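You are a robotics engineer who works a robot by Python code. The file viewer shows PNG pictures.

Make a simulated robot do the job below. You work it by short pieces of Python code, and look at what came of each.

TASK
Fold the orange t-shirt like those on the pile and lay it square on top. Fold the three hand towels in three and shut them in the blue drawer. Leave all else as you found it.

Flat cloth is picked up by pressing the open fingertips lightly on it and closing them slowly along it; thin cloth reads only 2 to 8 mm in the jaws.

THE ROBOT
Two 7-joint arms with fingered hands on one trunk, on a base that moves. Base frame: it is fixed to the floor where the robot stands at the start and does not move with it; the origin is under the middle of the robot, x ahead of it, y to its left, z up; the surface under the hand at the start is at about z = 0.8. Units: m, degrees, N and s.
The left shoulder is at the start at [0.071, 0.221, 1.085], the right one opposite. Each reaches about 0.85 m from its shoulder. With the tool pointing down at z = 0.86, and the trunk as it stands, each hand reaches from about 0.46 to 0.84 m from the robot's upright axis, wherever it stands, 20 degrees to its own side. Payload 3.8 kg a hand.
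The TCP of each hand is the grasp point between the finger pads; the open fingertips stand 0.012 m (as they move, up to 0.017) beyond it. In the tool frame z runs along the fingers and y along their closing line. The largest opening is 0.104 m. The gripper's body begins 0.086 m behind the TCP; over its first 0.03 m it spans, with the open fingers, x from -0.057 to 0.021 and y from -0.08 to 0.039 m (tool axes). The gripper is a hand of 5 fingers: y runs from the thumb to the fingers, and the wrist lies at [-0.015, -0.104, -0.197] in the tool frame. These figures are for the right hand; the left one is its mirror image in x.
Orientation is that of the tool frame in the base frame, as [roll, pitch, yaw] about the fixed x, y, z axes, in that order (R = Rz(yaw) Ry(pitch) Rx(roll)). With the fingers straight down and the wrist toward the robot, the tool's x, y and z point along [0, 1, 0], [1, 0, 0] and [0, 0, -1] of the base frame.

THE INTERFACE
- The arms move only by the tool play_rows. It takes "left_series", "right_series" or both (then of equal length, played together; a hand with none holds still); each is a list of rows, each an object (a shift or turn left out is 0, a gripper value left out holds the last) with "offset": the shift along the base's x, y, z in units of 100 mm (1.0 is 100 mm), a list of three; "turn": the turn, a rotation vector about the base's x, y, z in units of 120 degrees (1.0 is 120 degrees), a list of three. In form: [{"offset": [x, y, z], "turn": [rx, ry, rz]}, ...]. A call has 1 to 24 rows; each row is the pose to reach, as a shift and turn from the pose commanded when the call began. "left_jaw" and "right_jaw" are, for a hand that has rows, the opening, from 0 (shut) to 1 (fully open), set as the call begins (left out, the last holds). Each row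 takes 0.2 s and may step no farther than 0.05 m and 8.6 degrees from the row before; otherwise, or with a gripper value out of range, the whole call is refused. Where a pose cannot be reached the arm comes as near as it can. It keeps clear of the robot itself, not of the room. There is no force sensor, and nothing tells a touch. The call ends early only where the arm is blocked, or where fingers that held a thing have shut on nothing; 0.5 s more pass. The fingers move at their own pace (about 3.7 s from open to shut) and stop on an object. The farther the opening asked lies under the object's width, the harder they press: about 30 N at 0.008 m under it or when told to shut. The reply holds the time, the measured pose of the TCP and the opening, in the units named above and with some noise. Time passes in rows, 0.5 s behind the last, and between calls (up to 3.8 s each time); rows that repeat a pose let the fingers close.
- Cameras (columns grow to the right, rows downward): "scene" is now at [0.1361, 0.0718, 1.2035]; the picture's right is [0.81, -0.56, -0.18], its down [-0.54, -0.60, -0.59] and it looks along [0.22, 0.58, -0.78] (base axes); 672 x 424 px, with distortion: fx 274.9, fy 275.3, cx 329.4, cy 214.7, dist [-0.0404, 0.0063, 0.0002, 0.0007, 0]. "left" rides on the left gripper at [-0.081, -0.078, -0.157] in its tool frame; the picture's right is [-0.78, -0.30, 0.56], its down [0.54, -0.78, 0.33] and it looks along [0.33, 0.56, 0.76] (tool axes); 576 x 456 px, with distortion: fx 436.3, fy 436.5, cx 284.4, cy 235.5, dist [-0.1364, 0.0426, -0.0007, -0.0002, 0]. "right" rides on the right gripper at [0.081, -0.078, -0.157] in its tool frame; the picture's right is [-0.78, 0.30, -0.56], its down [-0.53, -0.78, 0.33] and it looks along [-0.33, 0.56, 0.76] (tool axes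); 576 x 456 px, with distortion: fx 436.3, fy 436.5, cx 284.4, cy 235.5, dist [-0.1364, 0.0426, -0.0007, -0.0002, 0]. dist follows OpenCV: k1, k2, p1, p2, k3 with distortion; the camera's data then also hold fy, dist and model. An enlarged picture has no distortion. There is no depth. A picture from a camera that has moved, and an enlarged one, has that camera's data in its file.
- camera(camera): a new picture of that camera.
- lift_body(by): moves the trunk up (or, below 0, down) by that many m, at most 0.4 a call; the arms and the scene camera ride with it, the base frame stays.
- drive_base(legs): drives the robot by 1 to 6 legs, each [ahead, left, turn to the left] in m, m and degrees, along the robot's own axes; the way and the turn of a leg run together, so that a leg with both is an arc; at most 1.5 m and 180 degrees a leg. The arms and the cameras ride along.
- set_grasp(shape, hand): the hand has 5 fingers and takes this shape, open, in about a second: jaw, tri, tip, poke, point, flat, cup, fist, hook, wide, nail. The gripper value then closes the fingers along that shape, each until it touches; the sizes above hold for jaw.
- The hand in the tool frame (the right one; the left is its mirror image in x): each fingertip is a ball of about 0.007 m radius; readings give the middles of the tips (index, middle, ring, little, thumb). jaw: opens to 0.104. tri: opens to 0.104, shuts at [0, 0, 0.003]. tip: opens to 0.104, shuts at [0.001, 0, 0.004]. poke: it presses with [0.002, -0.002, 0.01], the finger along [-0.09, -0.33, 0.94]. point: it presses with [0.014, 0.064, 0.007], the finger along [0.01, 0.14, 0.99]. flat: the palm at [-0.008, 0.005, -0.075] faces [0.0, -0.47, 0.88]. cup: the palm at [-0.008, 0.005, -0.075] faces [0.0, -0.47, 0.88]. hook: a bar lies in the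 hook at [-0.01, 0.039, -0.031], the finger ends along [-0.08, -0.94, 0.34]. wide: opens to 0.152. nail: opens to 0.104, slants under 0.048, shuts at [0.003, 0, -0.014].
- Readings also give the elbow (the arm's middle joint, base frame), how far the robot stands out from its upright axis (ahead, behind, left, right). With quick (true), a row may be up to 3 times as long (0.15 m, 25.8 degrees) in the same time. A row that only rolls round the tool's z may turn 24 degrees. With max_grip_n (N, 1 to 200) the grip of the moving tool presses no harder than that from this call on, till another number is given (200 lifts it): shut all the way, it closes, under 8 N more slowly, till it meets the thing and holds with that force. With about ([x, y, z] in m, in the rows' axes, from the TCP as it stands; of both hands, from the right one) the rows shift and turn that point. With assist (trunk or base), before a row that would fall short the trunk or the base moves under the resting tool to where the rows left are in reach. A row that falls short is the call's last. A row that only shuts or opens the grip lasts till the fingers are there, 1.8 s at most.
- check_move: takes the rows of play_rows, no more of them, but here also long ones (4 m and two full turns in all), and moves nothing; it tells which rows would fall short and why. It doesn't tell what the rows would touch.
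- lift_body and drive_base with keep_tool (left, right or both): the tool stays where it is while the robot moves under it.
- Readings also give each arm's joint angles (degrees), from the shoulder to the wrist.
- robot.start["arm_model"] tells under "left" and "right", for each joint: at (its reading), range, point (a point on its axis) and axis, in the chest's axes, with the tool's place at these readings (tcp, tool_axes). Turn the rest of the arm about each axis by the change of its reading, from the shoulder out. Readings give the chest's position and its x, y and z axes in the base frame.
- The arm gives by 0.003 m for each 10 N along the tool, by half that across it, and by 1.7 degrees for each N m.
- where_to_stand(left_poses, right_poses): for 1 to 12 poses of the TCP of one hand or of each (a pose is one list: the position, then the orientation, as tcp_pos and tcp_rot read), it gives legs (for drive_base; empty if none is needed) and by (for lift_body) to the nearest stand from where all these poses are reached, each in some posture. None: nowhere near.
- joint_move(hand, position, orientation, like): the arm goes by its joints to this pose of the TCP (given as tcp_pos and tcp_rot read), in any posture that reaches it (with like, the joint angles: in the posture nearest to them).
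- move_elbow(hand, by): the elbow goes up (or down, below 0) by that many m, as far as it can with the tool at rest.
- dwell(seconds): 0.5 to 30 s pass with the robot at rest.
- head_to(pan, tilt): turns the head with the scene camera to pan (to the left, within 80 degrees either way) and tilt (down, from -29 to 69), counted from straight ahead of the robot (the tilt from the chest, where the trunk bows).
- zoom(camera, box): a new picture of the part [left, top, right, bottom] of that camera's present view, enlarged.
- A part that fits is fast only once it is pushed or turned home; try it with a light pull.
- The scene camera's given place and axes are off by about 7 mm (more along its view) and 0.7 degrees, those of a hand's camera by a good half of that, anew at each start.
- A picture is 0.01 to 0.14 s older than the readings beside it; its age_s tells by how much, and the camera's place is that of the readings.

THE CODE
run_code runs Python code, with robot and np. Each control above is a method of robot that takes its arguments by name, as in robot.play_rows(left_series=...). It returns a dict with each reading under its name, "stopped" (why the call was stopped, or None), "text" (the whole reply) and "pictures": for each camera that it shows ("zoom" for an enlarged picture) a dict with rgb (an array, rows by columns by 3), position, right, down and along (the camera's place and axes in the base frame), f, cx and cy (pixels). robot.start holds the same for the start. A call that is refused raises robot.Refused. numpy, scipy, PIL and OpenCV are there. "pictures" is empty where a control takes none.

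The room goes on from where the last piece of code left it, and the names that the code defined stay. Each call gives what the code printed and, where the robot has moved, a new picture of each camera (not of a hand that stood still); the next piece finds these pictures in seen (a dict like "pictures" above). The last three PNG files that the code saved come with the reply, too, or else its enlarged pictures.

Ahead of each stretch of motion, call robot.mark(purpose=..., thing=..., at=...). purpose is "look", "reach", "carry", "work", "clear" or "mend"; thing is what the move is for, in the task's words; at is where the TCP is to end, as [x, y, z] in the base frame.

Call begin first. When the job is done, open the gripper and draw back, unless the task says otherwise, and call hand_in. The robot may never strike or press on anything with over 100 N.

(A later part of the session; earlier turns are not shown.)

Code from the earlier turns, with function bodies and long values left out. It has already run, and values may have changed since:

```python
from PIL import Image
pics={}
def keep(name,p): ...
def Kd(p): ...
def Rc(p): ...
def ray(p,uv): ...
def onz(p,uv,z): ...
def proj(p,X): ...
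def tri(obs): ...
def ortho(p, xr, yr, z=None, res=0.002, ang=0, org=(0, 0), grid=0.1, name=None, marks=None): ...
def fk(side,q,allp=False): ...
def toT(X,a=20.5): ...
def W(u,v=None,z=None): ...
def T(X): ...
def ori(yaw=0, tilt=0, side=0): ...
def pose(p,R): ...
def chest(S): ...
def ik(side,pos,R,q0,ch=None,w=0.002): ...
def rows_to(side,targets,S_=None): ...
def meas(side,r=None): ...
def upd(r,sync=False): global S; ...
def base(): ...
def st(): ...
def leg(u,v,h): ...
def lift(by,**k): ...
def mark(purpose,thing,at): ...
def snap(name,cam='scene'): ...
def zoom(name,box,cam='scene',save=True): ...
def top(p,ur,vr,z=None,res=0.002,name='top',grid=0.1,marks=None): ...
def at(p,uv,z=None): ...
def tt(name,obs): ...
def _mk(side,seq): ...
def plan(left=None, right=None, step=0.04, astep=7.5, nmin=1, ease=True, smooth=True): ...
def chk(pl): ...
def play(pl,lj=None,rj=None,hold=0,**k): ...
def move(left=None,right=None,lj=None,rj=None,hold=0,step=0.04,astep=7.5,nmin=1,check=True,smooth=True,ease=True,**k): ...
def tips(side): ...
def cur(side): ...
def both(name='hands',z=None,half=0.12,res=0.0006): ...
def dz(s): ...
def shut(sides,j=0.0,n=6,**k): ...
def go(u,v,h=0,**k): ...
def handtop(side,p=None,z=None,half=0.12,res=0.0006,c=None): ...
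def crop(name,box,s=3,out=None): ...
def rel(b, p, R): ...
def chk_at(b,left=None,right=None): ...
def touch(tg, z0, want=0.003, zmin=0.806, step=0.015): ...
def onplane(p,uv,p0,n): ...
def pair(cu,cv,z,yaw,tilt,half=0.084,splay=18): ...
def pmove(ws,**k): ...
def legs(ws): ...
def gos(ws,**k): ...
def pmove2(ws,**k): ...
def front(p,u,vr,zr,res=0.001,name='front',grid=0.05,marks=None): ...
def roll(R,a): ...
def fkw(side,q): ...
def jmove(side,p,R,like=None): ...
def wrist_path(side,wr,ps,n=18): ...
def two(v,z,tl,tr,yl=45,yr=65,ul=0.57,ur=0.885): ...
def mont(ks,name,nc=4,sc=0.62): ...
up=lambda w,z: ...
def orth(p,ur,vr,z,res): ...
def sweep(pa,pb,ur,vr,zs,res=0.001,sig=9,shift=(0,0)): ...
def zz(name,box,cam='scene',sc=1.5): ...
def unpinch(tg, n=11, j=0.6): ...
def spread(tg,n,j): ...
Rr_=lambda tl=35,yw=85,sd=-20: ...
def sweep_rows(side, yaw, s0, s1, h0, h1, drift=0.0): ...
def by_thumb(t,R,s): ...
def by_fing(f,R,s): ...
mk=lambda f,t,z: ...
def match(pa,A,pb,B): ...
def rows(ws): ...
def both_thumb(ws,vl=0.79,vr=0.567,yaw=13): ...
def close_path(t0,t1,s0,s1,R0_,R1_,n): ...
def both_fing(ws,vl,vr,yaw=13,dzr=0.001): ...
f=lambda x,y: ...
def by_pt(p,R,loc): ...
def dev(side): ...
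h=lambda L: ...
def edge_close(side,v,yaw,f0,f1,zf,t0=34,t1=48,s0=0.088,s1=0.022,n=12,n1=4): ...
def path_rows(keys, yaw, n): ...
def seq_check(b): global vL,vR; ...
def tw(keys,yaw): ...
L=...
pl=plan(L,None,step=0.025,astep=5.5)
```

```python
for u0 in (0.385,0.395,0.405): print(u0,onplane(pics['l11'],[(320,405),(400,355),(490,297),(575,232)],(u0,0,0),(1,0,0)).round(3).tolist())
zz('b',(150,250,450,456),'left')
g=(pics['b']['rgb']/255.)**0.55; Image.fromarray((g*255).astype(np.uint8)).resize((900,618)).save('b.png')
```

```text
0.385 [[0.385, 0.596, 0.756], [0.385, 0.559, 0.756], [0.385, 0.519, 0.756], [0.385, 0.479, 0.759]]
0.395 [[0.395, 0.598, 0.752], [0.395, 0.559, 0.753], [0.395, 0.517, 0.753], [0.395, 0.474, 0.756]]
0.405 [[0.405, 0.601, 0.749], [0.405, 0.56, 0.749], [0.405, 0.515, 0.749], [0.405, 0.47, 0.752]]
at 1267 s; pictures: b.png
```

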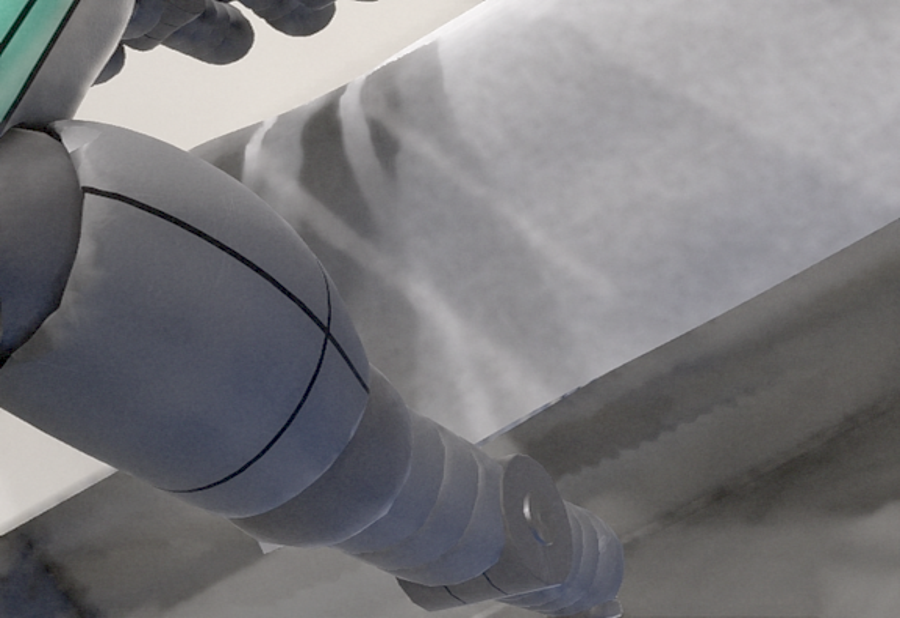

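```python
move(left=tw([(0.392,0.60,0.731,0.119,56),(0.422,0.598,0.731,0.119,56)],-13),step=0.015)
st(); print(tips('left').round(3))
snap('s12'); zz('a',(150,120,390,280)); snap('l12','left')
zz('b',(150,250,450,456),'left')
g=(pics['b']['rgb']/255.)**0.55; Image.fromarray((g*255).astype(np.uint8)).resize((900,618)).save('b.png')
```

```text
t 1270.2 base [-0.191  0.406 -4.9  ] trunk [-0.234, 0.222] chest [-0.184  0.402  1.162] pitch 7.4
  left [0.451  0.5894 0.7823] cmd [0.452  0.5911 0.782 ] rot [124.2   0.2  97.6] w 0.0968 q [9.1, 16.8, -6.7, 82.6, -1.8, 10.8, 18.8] elb [-0.08  0.7   0.88]
  right [0.4209 0.3945 0.8225] cmd [0.421  0.395  0.8198] rot [179.5   0.2 123.5] w 0.0428 q [51.1, 1.5, -43.5, 73.1, 14.9, -70.4, 24.7] elb [0.05 0.17 0.96]
[[0.484 0.576 0.828]
 [0.489 0.592 0.829]
 [0.49  0.61  0.832]
 [0.477 0.628 0.84 ]
 [0.419 0.596 0.733]]
at 1273 s; pictures: scene, left, a.png, b.png
```

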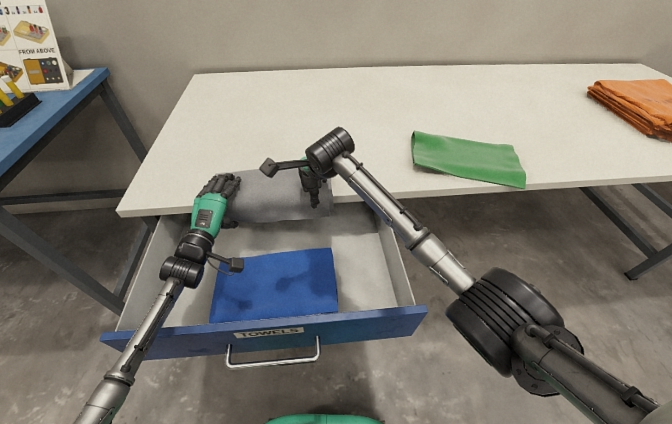

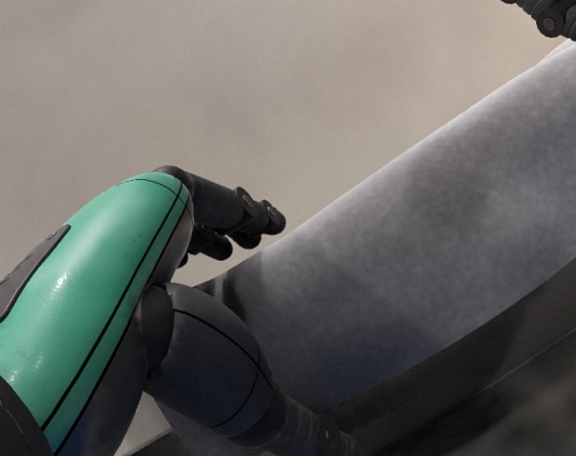

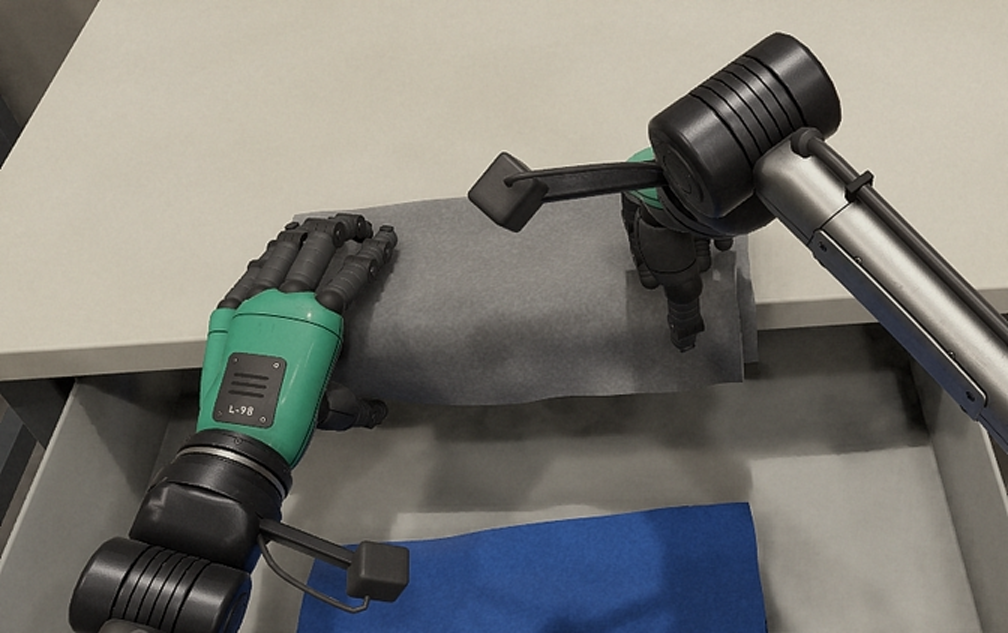

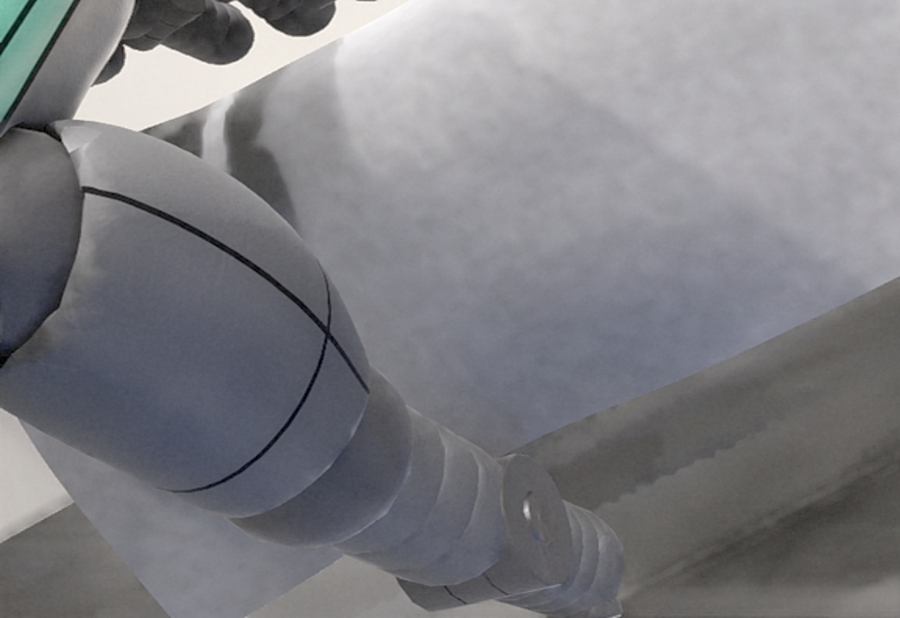

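```python
keys=[(0,0.422,0.598,0.731,0.119,56),(0.3,0.412,0.598,0.745,0.103,57),(0.65,0.399,0.598,0.766,0.084,57),(1,0.397,0.598,0.79,0.066,56)]
pl={'left':path_rows(keys,-13,9)}; print(chk(pl))
play(pl,lj=0.48)
st(); print(tips('left').round(3))
snap('s13'); zz('a',(150,120,390,280)); snap('l13','left'); snap('r13','right')
zz('b',(150,200,450,456),'left')
g=(pics['b']['rgb']/255.)**0.6; Image.fromarray((g*255).astype(np.uint8)).resize((900,768)).save('b.png')
```

```text
every row is in reach
STOPPED: stopped in row 8 (left hand): the held thing left the tool; the commanded pose is now the measured one
!! ['stopped in row 8 (left hand): the held thing left the tool; the commanded pose is now the measured one']
t 1277.0 base [-0.191  0.406 -4.9  ] trunk [-0.234, 0.222] chest [-0.183  0.402  1.162] pitch 7.5
  left [0.4163 0.5919 0.8088] cmd [0.4163 0.5919 0.8088] rot [123.2   0.   97.5] w 0.0504 q [1.0, 17.7, -4.1, 94.7, -1.4, 7.5, 18.5] elb [-0.12  0.71  0.88]
  right [0.4211 0.3943 0.8235] cmd [0.421  0.395  0.8198] rot [179.3   0.2 123.5] w 0.0432 q [51.0, 1.6, -43.5, 73.4, 14.8, -70.5, 24.8] elb [0.05 0.17 0.96]
[[0.436 0.581 0.833]
 [0.439 0.598 0.834]
 [0.439 0.614 0.836]
 [0.434 0.632 0.844]
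 [0.401 0.595 0.779]]
at 1277 s; pictures: scene, left, a.png, b.png
```

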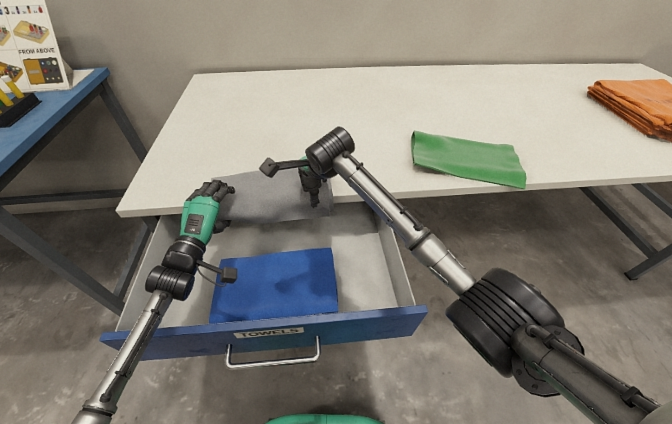

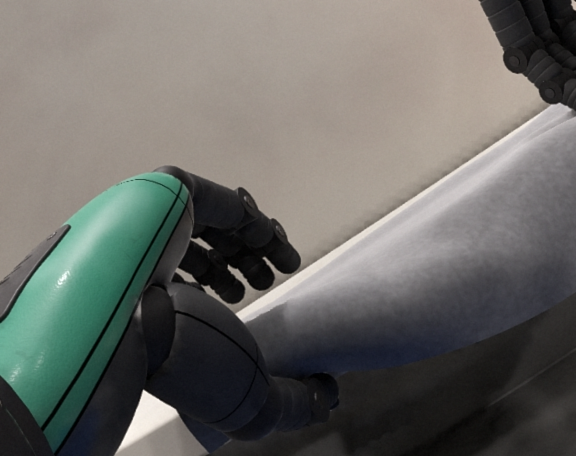

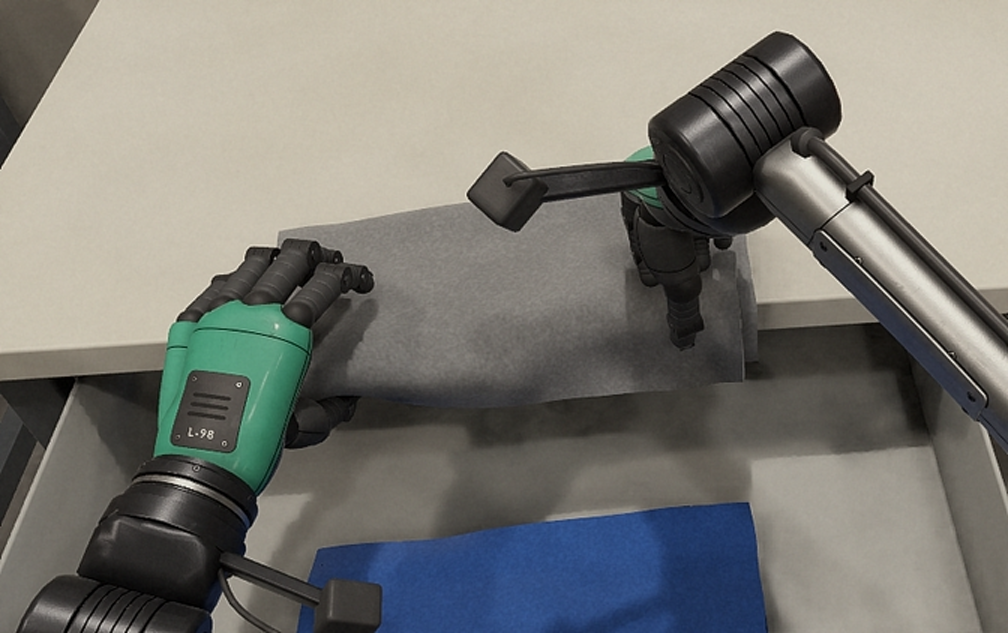

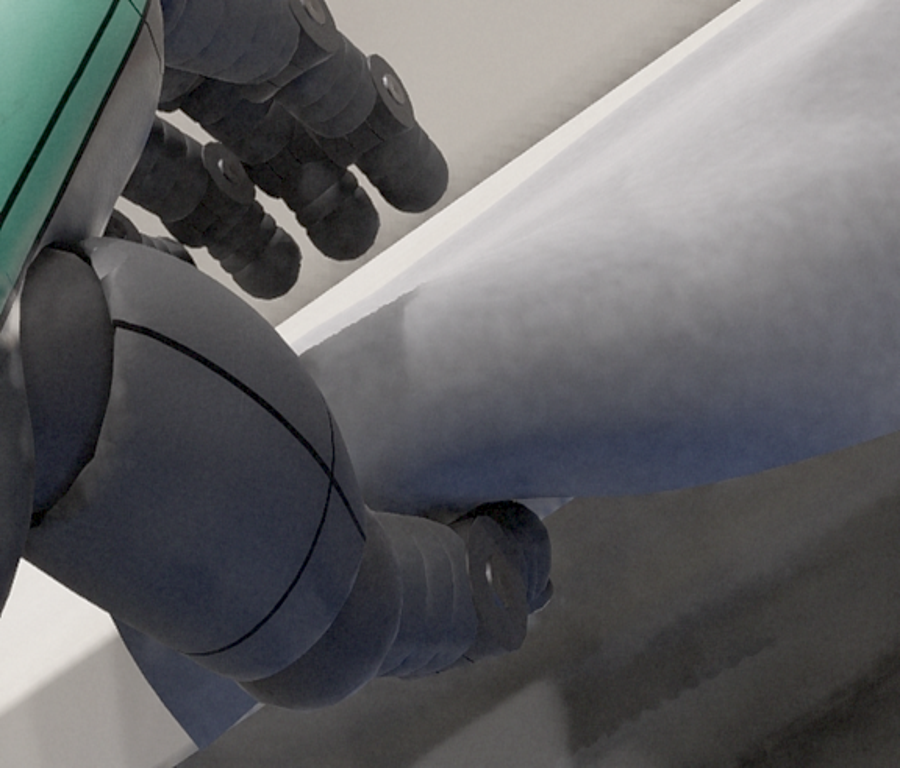

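```python
print('corner',onplane(pics['l13'],[(216.7,448)],(0,0.645,0),(0,1,0)).round(3))
mark('mend','grey hand towel',(0.395,0.595,0.818))
sx=0.066
move(left=tw([(0.385,0.597,0.781,sx,58),(0.372,0.597,0.787,sx,60)],-13),step=0.008)
st(); print(tips('left').round(3))
snap('s14'); zz('a',(150,120,390,280)); snap('l14','left')
zz('b',(150,200,450,456),'left')
g=(pics['b']['rgb']/255.)**0.6; Image.fromarray((g*255).astype(np.uint8)).resize((900,768)).save('b.png')
```

```text
corner [[0.398 0.645 0.78 ]]
t 1278.5 base [-0.191  0.406 -4.9  ] trunk [-0.234, 0.222] chest [-0.183  0.402  1.162] pitch 7.5
  left [0.3848 0.594  0.8175] cmd [0.3855 0.5939 0.8171] rot [120.2  -0.2  97.6] w 0.0504 q [-5.5, 16.3, -1.7, 100.0, -1.8, 11.1, 17.2] elb [-0.15  0.7   0.88]
  right [0.4211 0.394  0.8237] cmd [0.421  0.395  0.8198] rot [179.3   0.2 123.5] w 0.0425 q [51.0, 1.6, -43.5, 73.4, 14.8, -70.5, 24.8] elb [0.05 0.17 0.96]
[[0.403 0.584 0.843]
 [0.406 0.6   0.843]
 [0.406 0.616 0.846]
 [0.401 0.634 0.853]
 [0.371 0.597 0.787]]
at 1279 s; pictures: scene, left, a.png, b.png
```

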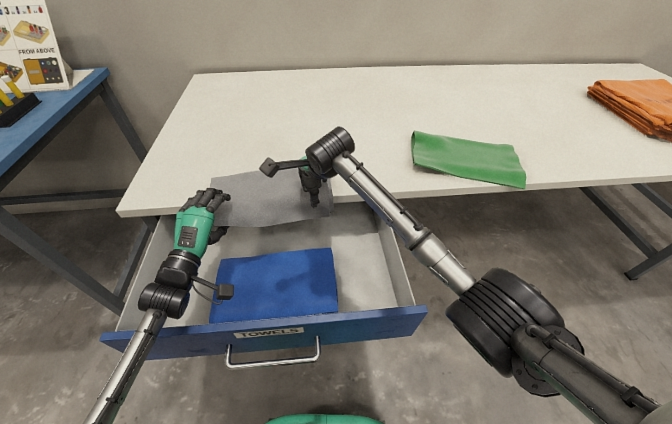

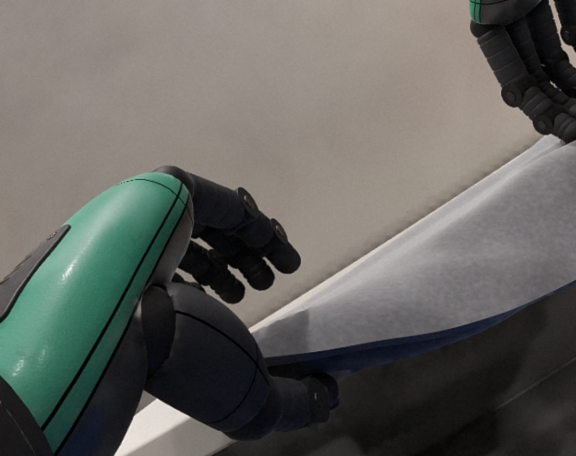

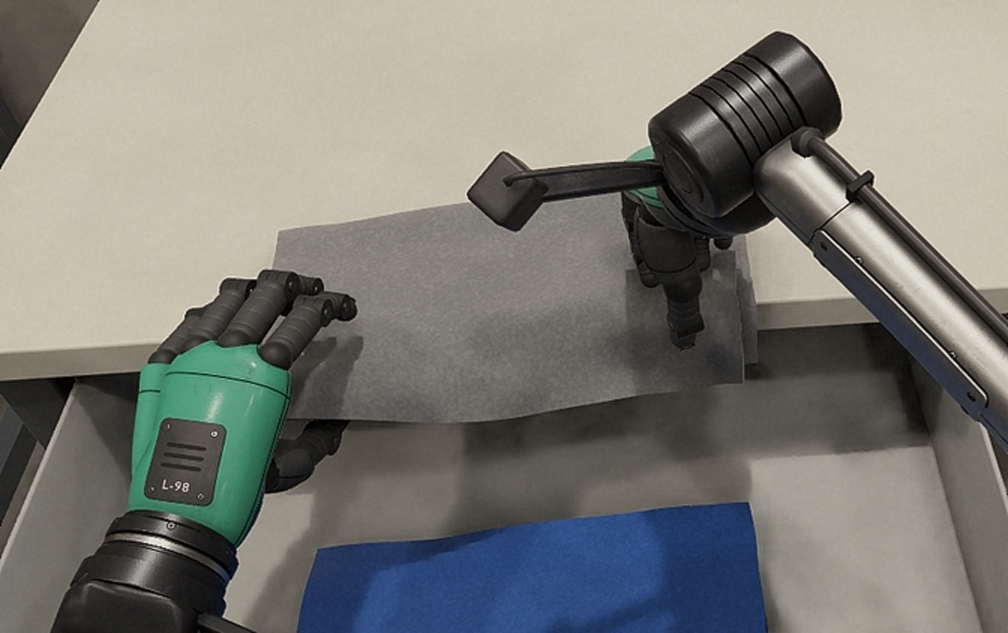

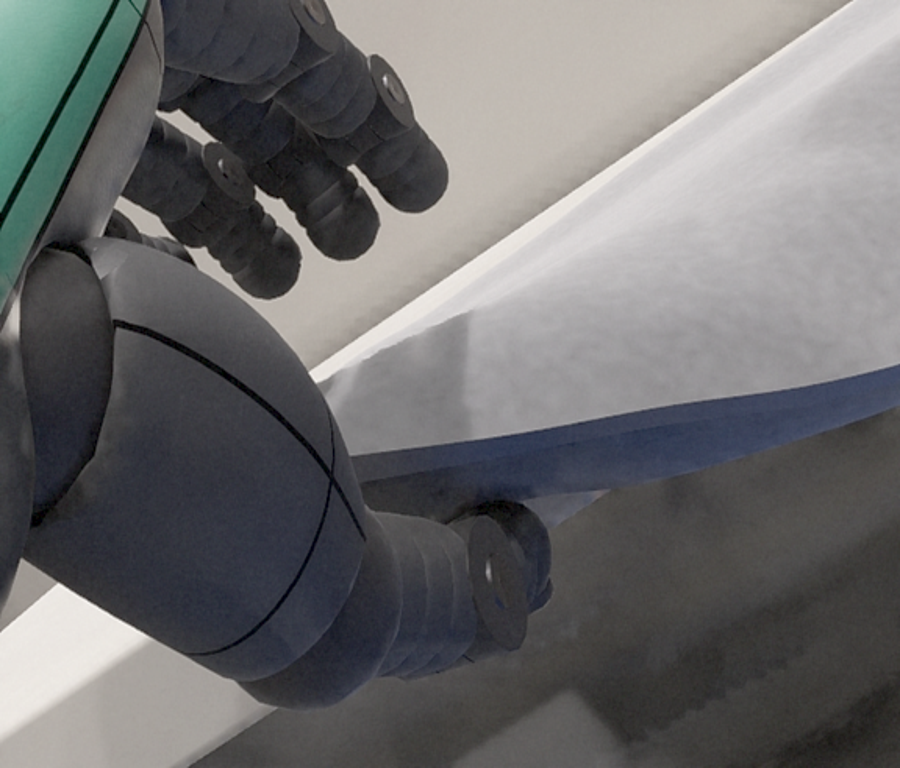

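```python
mark('reach','grey hand towel',(0.412,0.597,0.818))
move(left=tw([(0.373,0.597,0.806,sx,67),(0.403,0.598,0.805,sx,67)],-13),step=0.008)
st(); print(tips('left').round(3))
snap('s15'); zz('a',(150,120,390,280)); snap('l15','left')
zz('b',(150,200,450,456),'left')
g=(pics['b']['rgb']/255.)**0.6; Image.fromarray((g*255).astype(np.uint8)).resize((900,768)).save('b.png')
```

```text
t 1280.7 base [-0.191  0.406 -4.9  ] trunk [-0.234, 0.222] chest [-0.183  0.402  1.162] pitch 7.5
  left [0.413  0.5954 0.8369] cmd [0.4129 0.5957 0.8365] rot [113.1   0.   97.5] w 0.0504 q [0.4, 14.9, -1.6, 93.0, -1.7, 19.3, 16.8] elb [-0.12  0.69  0.87]
  right [0.4212 0.3941 0.8238] cmd [0.421  0.395  0.8198] rot [179.3   0.2 123.5] w 0.0421 q [51.0, 1.6, -43.5, 73.4, 14.8, -70.5, 24.8] elb [0.05 0.17 0.96]
[[0.428 0.586 0.865]
 [0.431 0.602 0.865]
 [0.431 0.618 0.867]
 [0.425 0.637 0.873]
 [0.403 0.598 0.805]]
at 1281 s; pictures: scene, left, a.png, b.png
```

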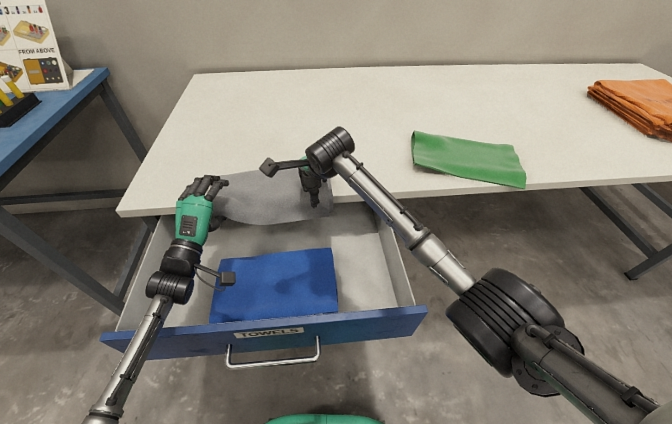

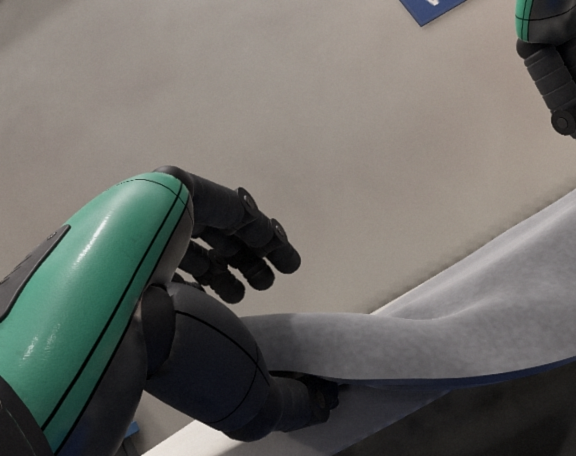

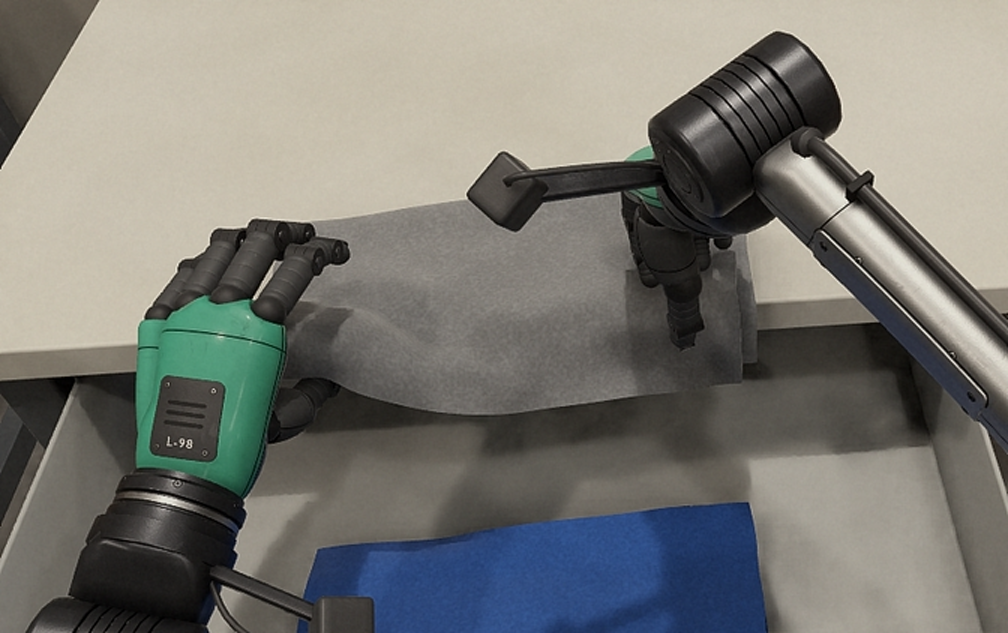

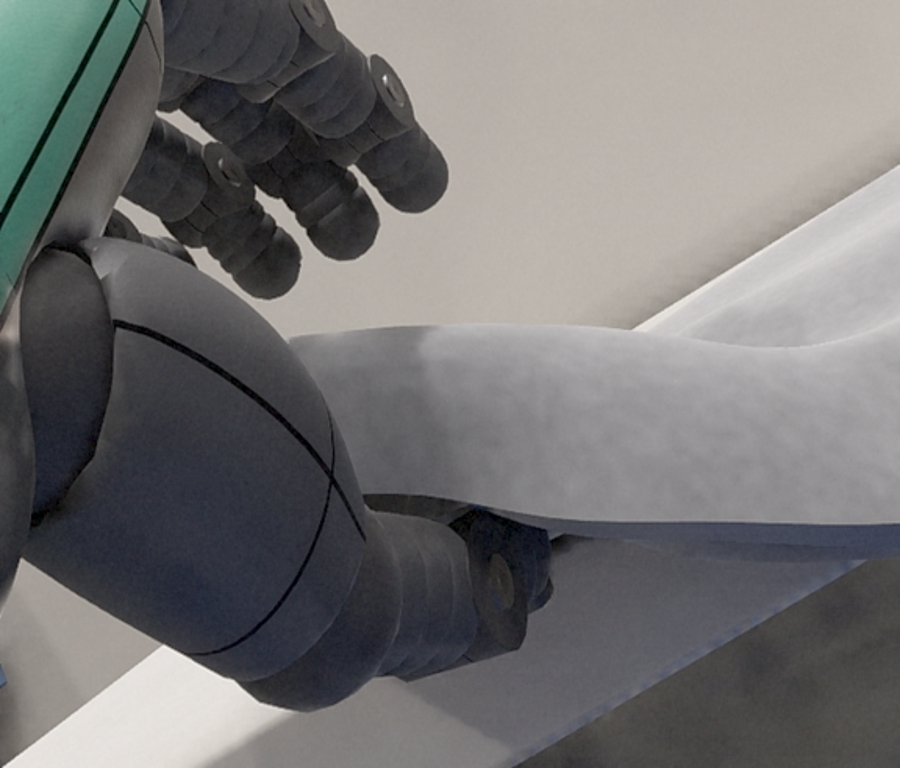

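```python
keys=[(0,0.403,0.598,0.805,0.066,67),(0.25,0.394,0.598,0.805,0.055,67),(0.9,0.392,0.598,0.807,0.022,66),(1,0.392,0.598,0.807,0.02,66)]
pl={'left':path_rows(keys,-13,10)}
play(pl,lj=0.0,hold=1)
st(); print(tips('left').round(3))
snap('s16'); zz('a',(150,120,390,280)); snap('l16','left')
zz('b',(150,200,450,456),'left')
g=(pics['b']['rgb']/255.)**0.6; Image.fromarray((g*255).astype(np.uint8)).resize((900,768)).save('b.png')
```

```text
t 1283.5 base [-0.191  0.406 -4.9  ] trunk [-0.234, 0.222] chest [-0.183  0.402  1.162] pitch 7.5
  left [0.3932 0.5972 0.8176] cmd [0.3933 0.5977 0.8174] rot [114.    0.1  97.6] w 0.0 q [-3.0, 14.4, -1.1, 93.5, -1.7, 21.2, 16.2] elb [-0.14  0.69  0.87]
  right [0.4211 0.3942 0.8237] cmd [0.421  0.395  0.8198] rot [179.3   0.2 123.5] w 0.0425 q [51.0, 1.6, -43.5, 73.4, 14.8, -70.5, 24.8] elb [0.05 0.17 0.96]
[[0.398 0.589 0.818]
 [0.401 0.605 0.819]
 [0.401 0.624 0.819]
 [0.392 0.642 0.825]
 [0.389 0.597 0.803]]
at 1284 s; pictures: scene, left, a.png, b.png
```

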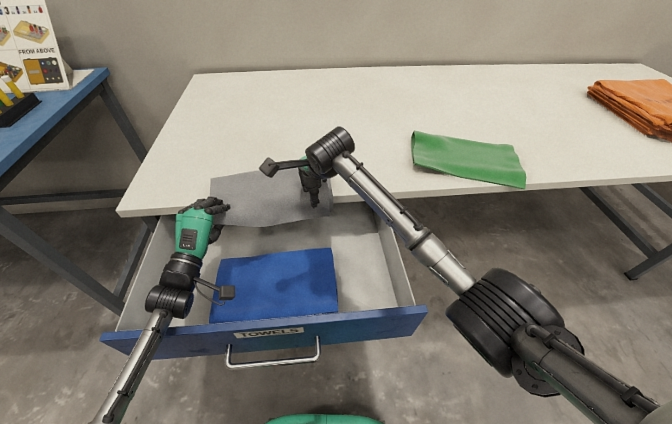

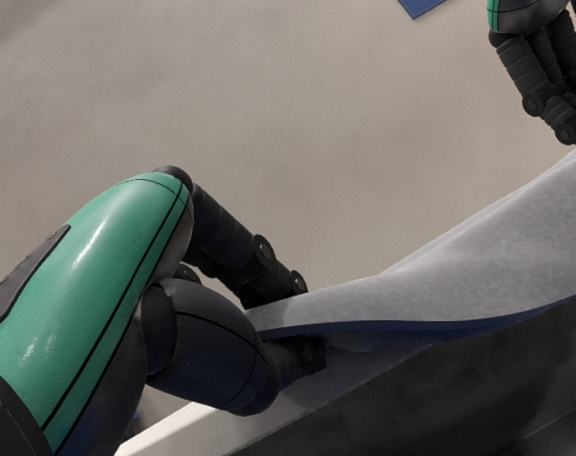

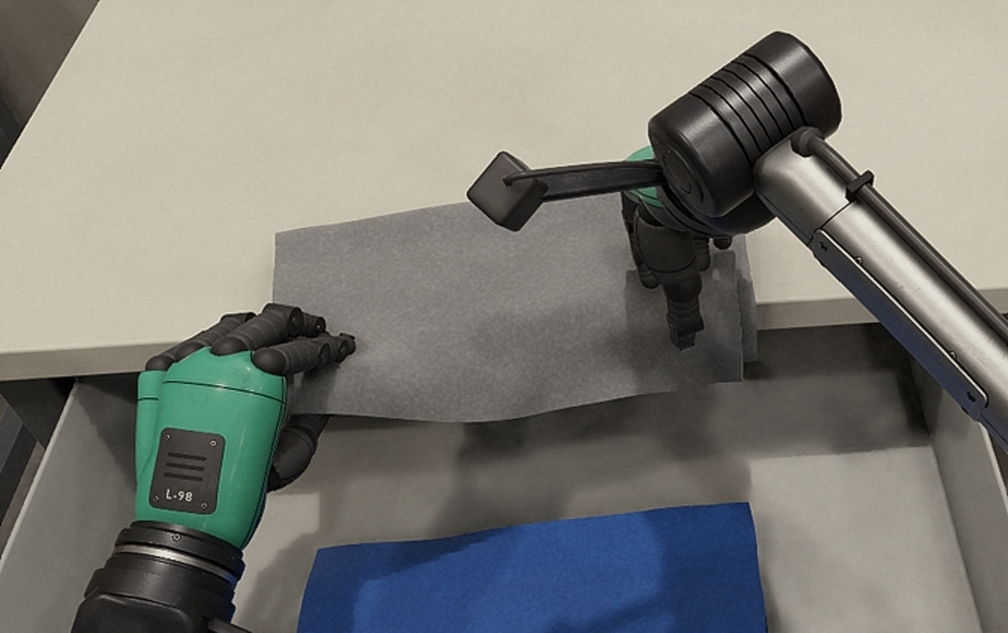

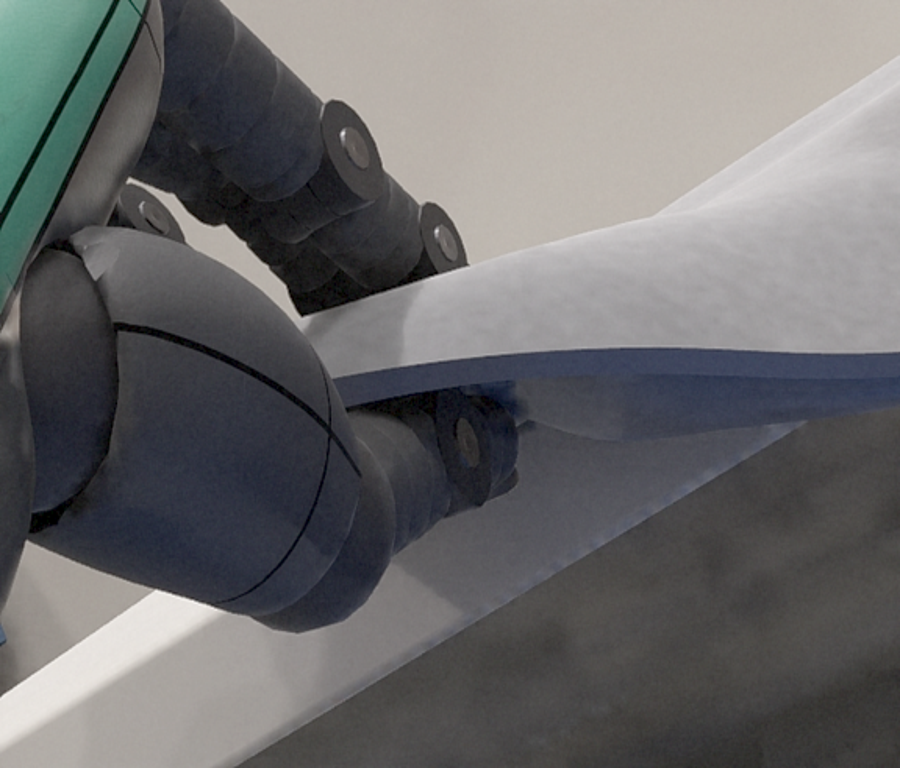

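```python
mark('reach','grey hand towel',(0.412,0.39,0.817))
move(right=[((0.431,0.395,0.8198),None)],step=0.006)
Rr=[((0.428,0.395,0.845),ori(13,3))]+tw([(0.362,0.39,0.828,0.095,25),(0.353,0.388,0.785,0.119,47),(0.375,0.388,0.748,0.119,57)],13)
pl=plan(None,Rr,step=0.025,astep=5.5); print(chk(pl),len(pl['right']))
play({'right':pl['right'][:2]})
play({'right':pl['right'][2:]},rj=1.0)
st(); print(tips('right').round(3))
snap('s17'); zz('a',(150,120,390,280)); snap('l17','left'); snap('r17','right')
Image.fromarray(np.hstack([pics['l17']['rgb'],pics['r17']['rgb']])).save('b.png')
```

```text
every row is in reach 11
t 1288.6 base [-0.191  0.406 -4.9  ] trunk [-0.234, 0.222] chest [-0.183  0.402  1.162] pitch 7.5
  left [0.3934 0.597  0.8173] cmd [0.3933 0.5977 0.8174] rot [114.1   0.1  97.5] w 0.0 q [-3.1, 14.4, -1.1, 93.5, -1.7, 21.1, 16.2] elb [-0.14  0.69  0.87]
  right [0.4047 0.394  0.8022] cmd [0.4041 0.3947 0.7995] rot [122.3   0.1 123.2] w 0.099 q [23.5, 11.1, -47.9, 80.5, -93.0, -28.0, 112.6] elb [-0.07  0.14  0.88]
[[0.436 0.407 0.851]
 [0.441 0.391 0.849]
 [0.442 0.375 0.853]
 [0.428 0.355 0.86 ]
 [0.375 0.388 0.75 ]]
at 1289 s; pictures: scene, right, a.png, b.png
```

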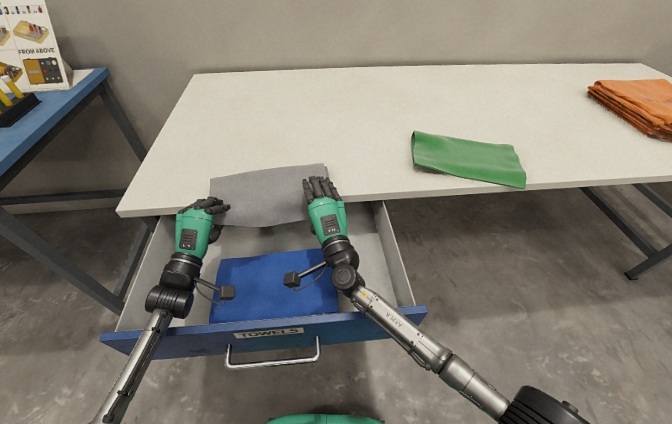

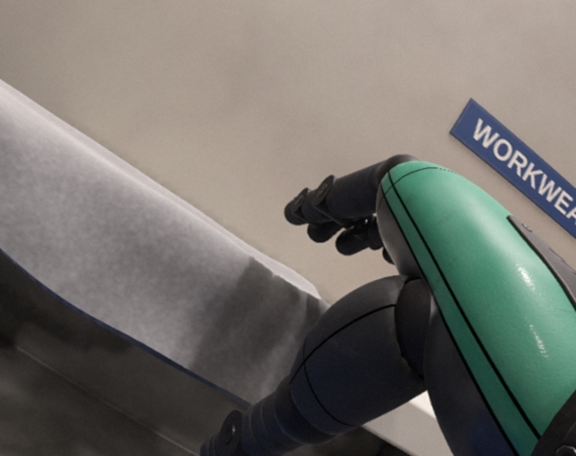

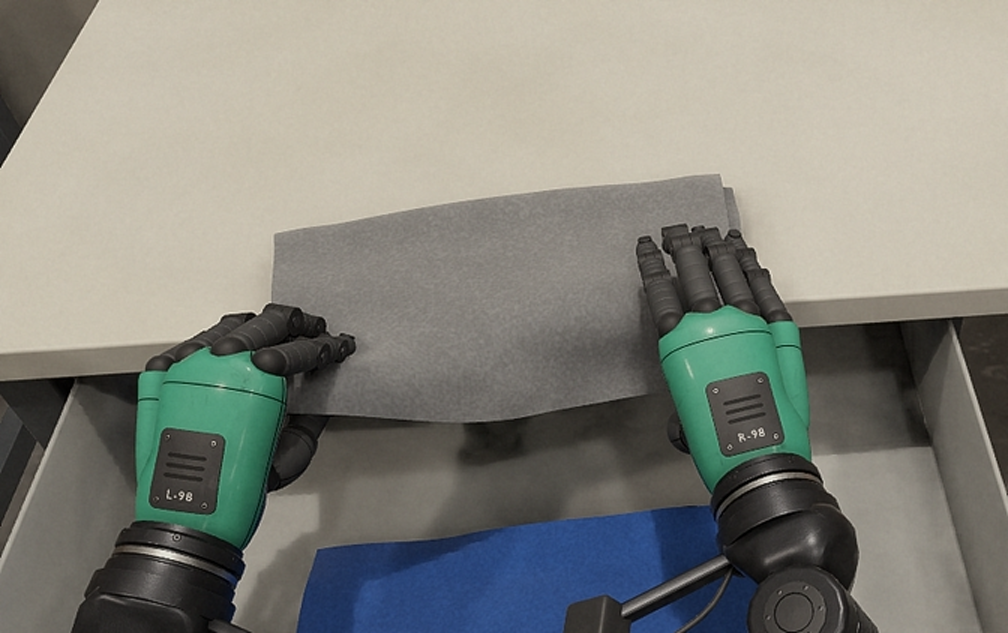

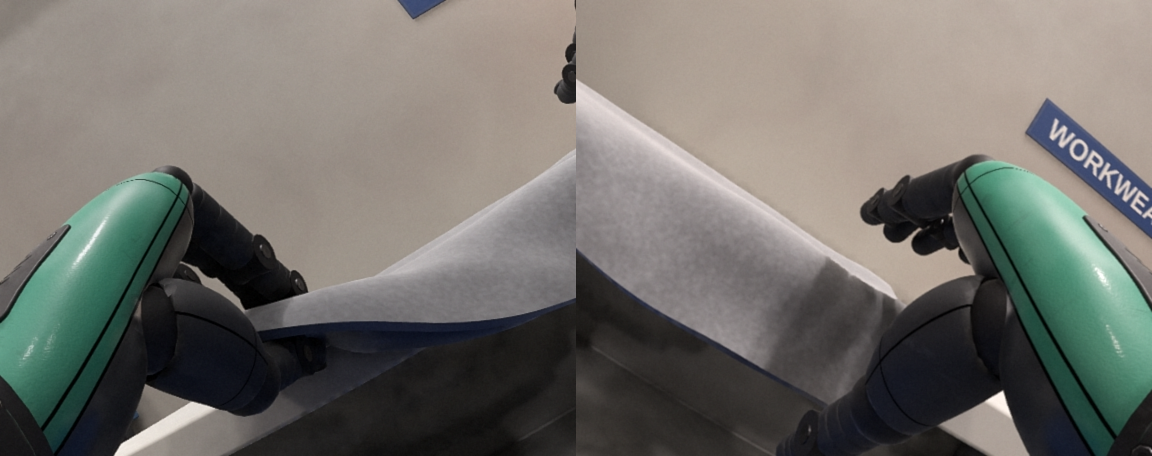

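```python
for u0 in (0.375,0.385,0.395): print(u0,onplane(pics['r17'],[(245,403),(160,357),(80,311),(0,252)],(u0,0,0),(1,0,0)).round(3).tolist())
for z in (0.76,0.77): print(at(pics['a'],np.array([(660,394),(560,410),(490,421)])/1.5,z).round(3).tolist())
upd(robot.camera(camera='right')); print(dev('right'))
```

```text
0.375 [[0.375, 0.393, 0.77], [0.375, 0.429, 0.769], [0.375, 0.462, 0.767], [0.375, 0.498, 0.769]]
0.385 [[0.385, 0.391, 0.767], [0.385, 0.429, 0.765], [0.385, 0.464, 0.764], [0.385, 0.502, 0.766]]
0.395 [[0.395, 0.388, 0.764], [0.395, 0.429, 0.762], [0.395, 0.466, 0.761], [0.395, 0.505, 0.763]]
[[0.387, 0.404, 0.76], [0.379, 0.466, 0.76], [0.374, 0.51, 0.76]]
[[0.378, 0.403, 0.77], [0.371, 0.465, 0.77], [0.366, 0.507, 0.77]]
Traceback (most recent call last):
  File "code388", line 3, in <module>
    upd(robot.camera(camera='right')); print(dev('right'))
                                             ~~~^^^^^^^^^
  File "code342", line 1, in dev
    def dev(side): return (T(meas(side)[0])-T(CMD[side][0])).round(4)
                             ~~~~^^^^^^
  File "code9", line 6, in meas
    return np.array(r[side+'_tcp_pos'],float),Rot.from_euler('xyz',r[side+'_tcp_rot'],degrees=True).as_matrix()
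                    ~^^^^^^^^^^^^^^^^^
KeyError: 'right_tcp_pos'
at 1289 s; pictures: none, as the robot has not moved
```

```python
pl=plan(None,tw([(0.396,0.388,0.741,0.119,58),(0.418,0.388,0.735,0.119,59)],13),step=0.015)
play(pl)
st(); print(tips('right').round(3))
snap('s18'); zz('a',(150,120,390,280)); snap('r18','right')
zz('b',(126,220,426,456),'right')
g=(pics['b']['rgb']/255.)**0.6; Image.fromarray((g*255).astype(np.uint8)).resize((900,708)).save('b.png')
```

```text
t 1289.5 base [-0.191  0.406 -4.9  ] trunk [-0.234, 0.222] chest [-0.183  0.402  1.162] pitch 7.5
  left [0.3936 0.5971 0.8171] cmd [0.3933 0.5977 0.8174] rot [114.1   0.1  97.5] w 0.0 q [-3.1, 14.4, -1.1, 93.5, -1.7, 21.1, 16.2] elb [-0.14  0.69  0.87]
  right [0.4464 0.3939 0.7899] cmd [0.4454 0.3943 0.7875] rot [120.3   0.2 123.3] w 0.099 q [33.0, 8.4, -53.3, 65.7, -101.5, -31.9, 128.6] elb [-0.02  0.15  0.9 ]
[[0.476 0.407 0.84 ]
 [0.481 0.391 0.838]
 [0.481 0.374 0.842]
 [0.467 0.355 0.848]
 [0.419 0.388 0.736]]
at 1290 s; pictures: scene, right, a.png, b.png
```

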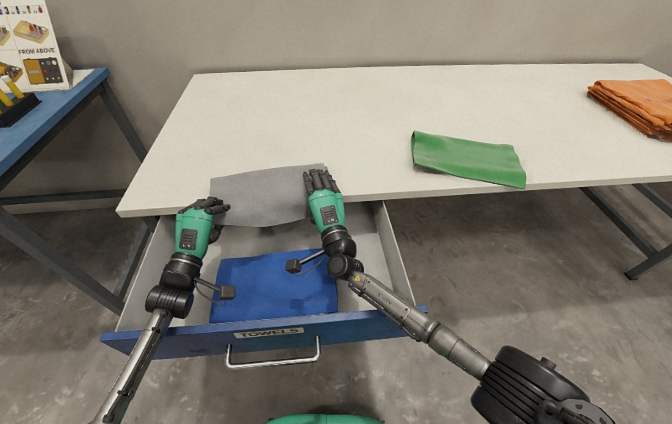

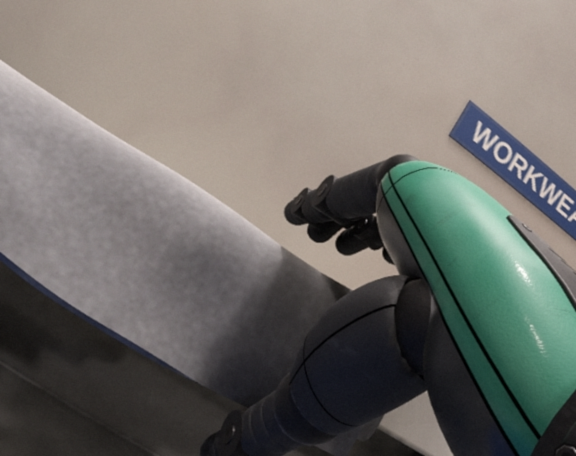

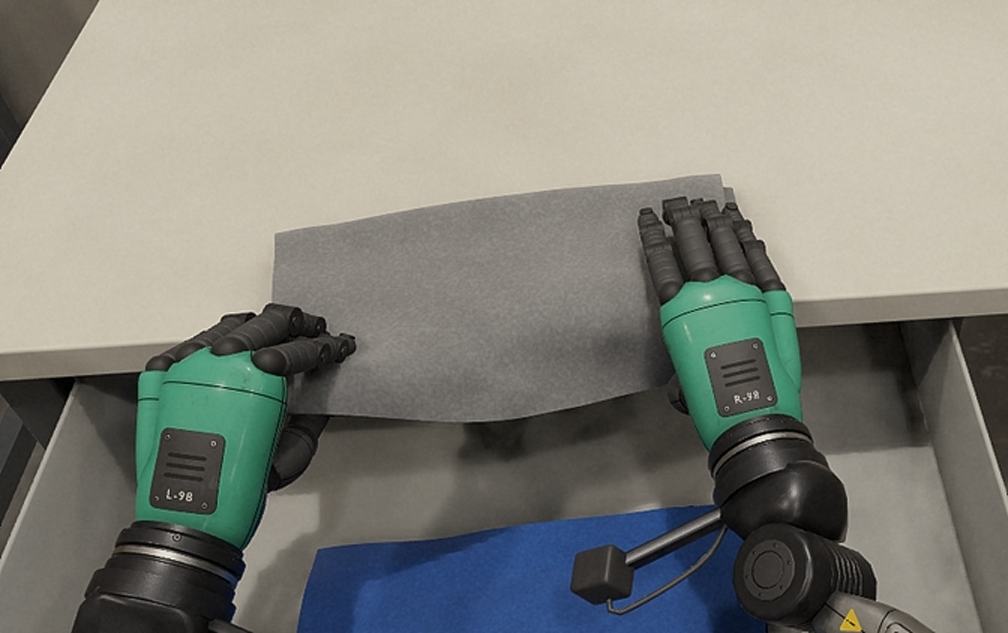

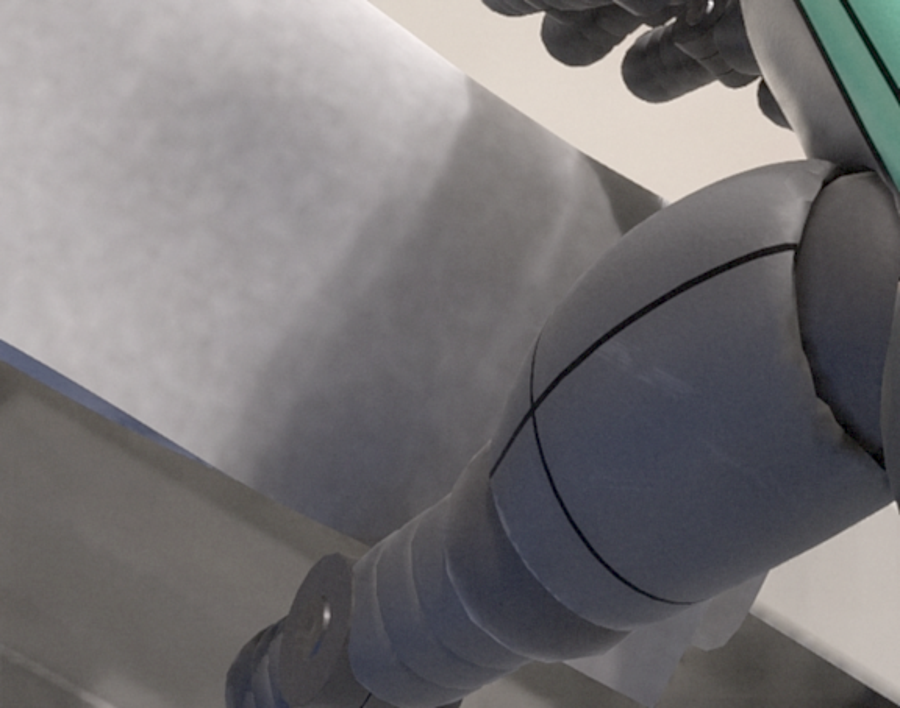

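```python
keys=[(0,0.418,0.388,0.735,0.119,59),(0.3,0.405,0.388,0.752,0.103,60),(0.65,0.396,0.388,0.776,0.084,63),(1,0.396,0.388,0.798,0.066,66)]
pl={'right':path_rows(keys,13,9)}; print(chk(pl))
play(pl,rj=0.48)
st(); print(tips('right').round(3))
snap('s19'); zz('a',(150,120,390,280)); snap('r19','right')
zz('b',(126,220,426,456),'right')
g=(pics['b']['rgb']/255.)**0.6; Image.fromarray((g*255).astype(np.uint8)).resize((900,708)).save('b.png')
```

```text
every row is in reach
t 1291.9 base [-0.191  0.406 -4.9  ] trunk [-0.234, 0.222] chest [-0.183  0.402  1.162] pitch 7.5
  left [0.3933 0.597  0.8174] cmd [0.3933 0.5977 0.8174] rot [114.1   0.1  97.5] w 0.0 q [-3.1, 14.4, -1.1, 93.5, -1.7, 21.1, 16.2] elb [-0.14  0.69  0.87]
  right [0.4063 0.3891 0.8313] cmd [0.4064 0.3904 0.8294] rot [113.6   0.3 123.1] w 0.0482 q [26.9, 14.0, -53.2, 79.6, -103.0, -36.2, 125.5] elb [-0.05  0.12  0.89]
[[0.421 0.399 0.859]
 [0.425 0.382 0.86 ]
 [0.425 0.365 0.861]
 [0.418 0.349 0.868]
 [0.396 0.386 0.8  ]]
at 1292 s; pictures: scene, right, a.png, b.png
```

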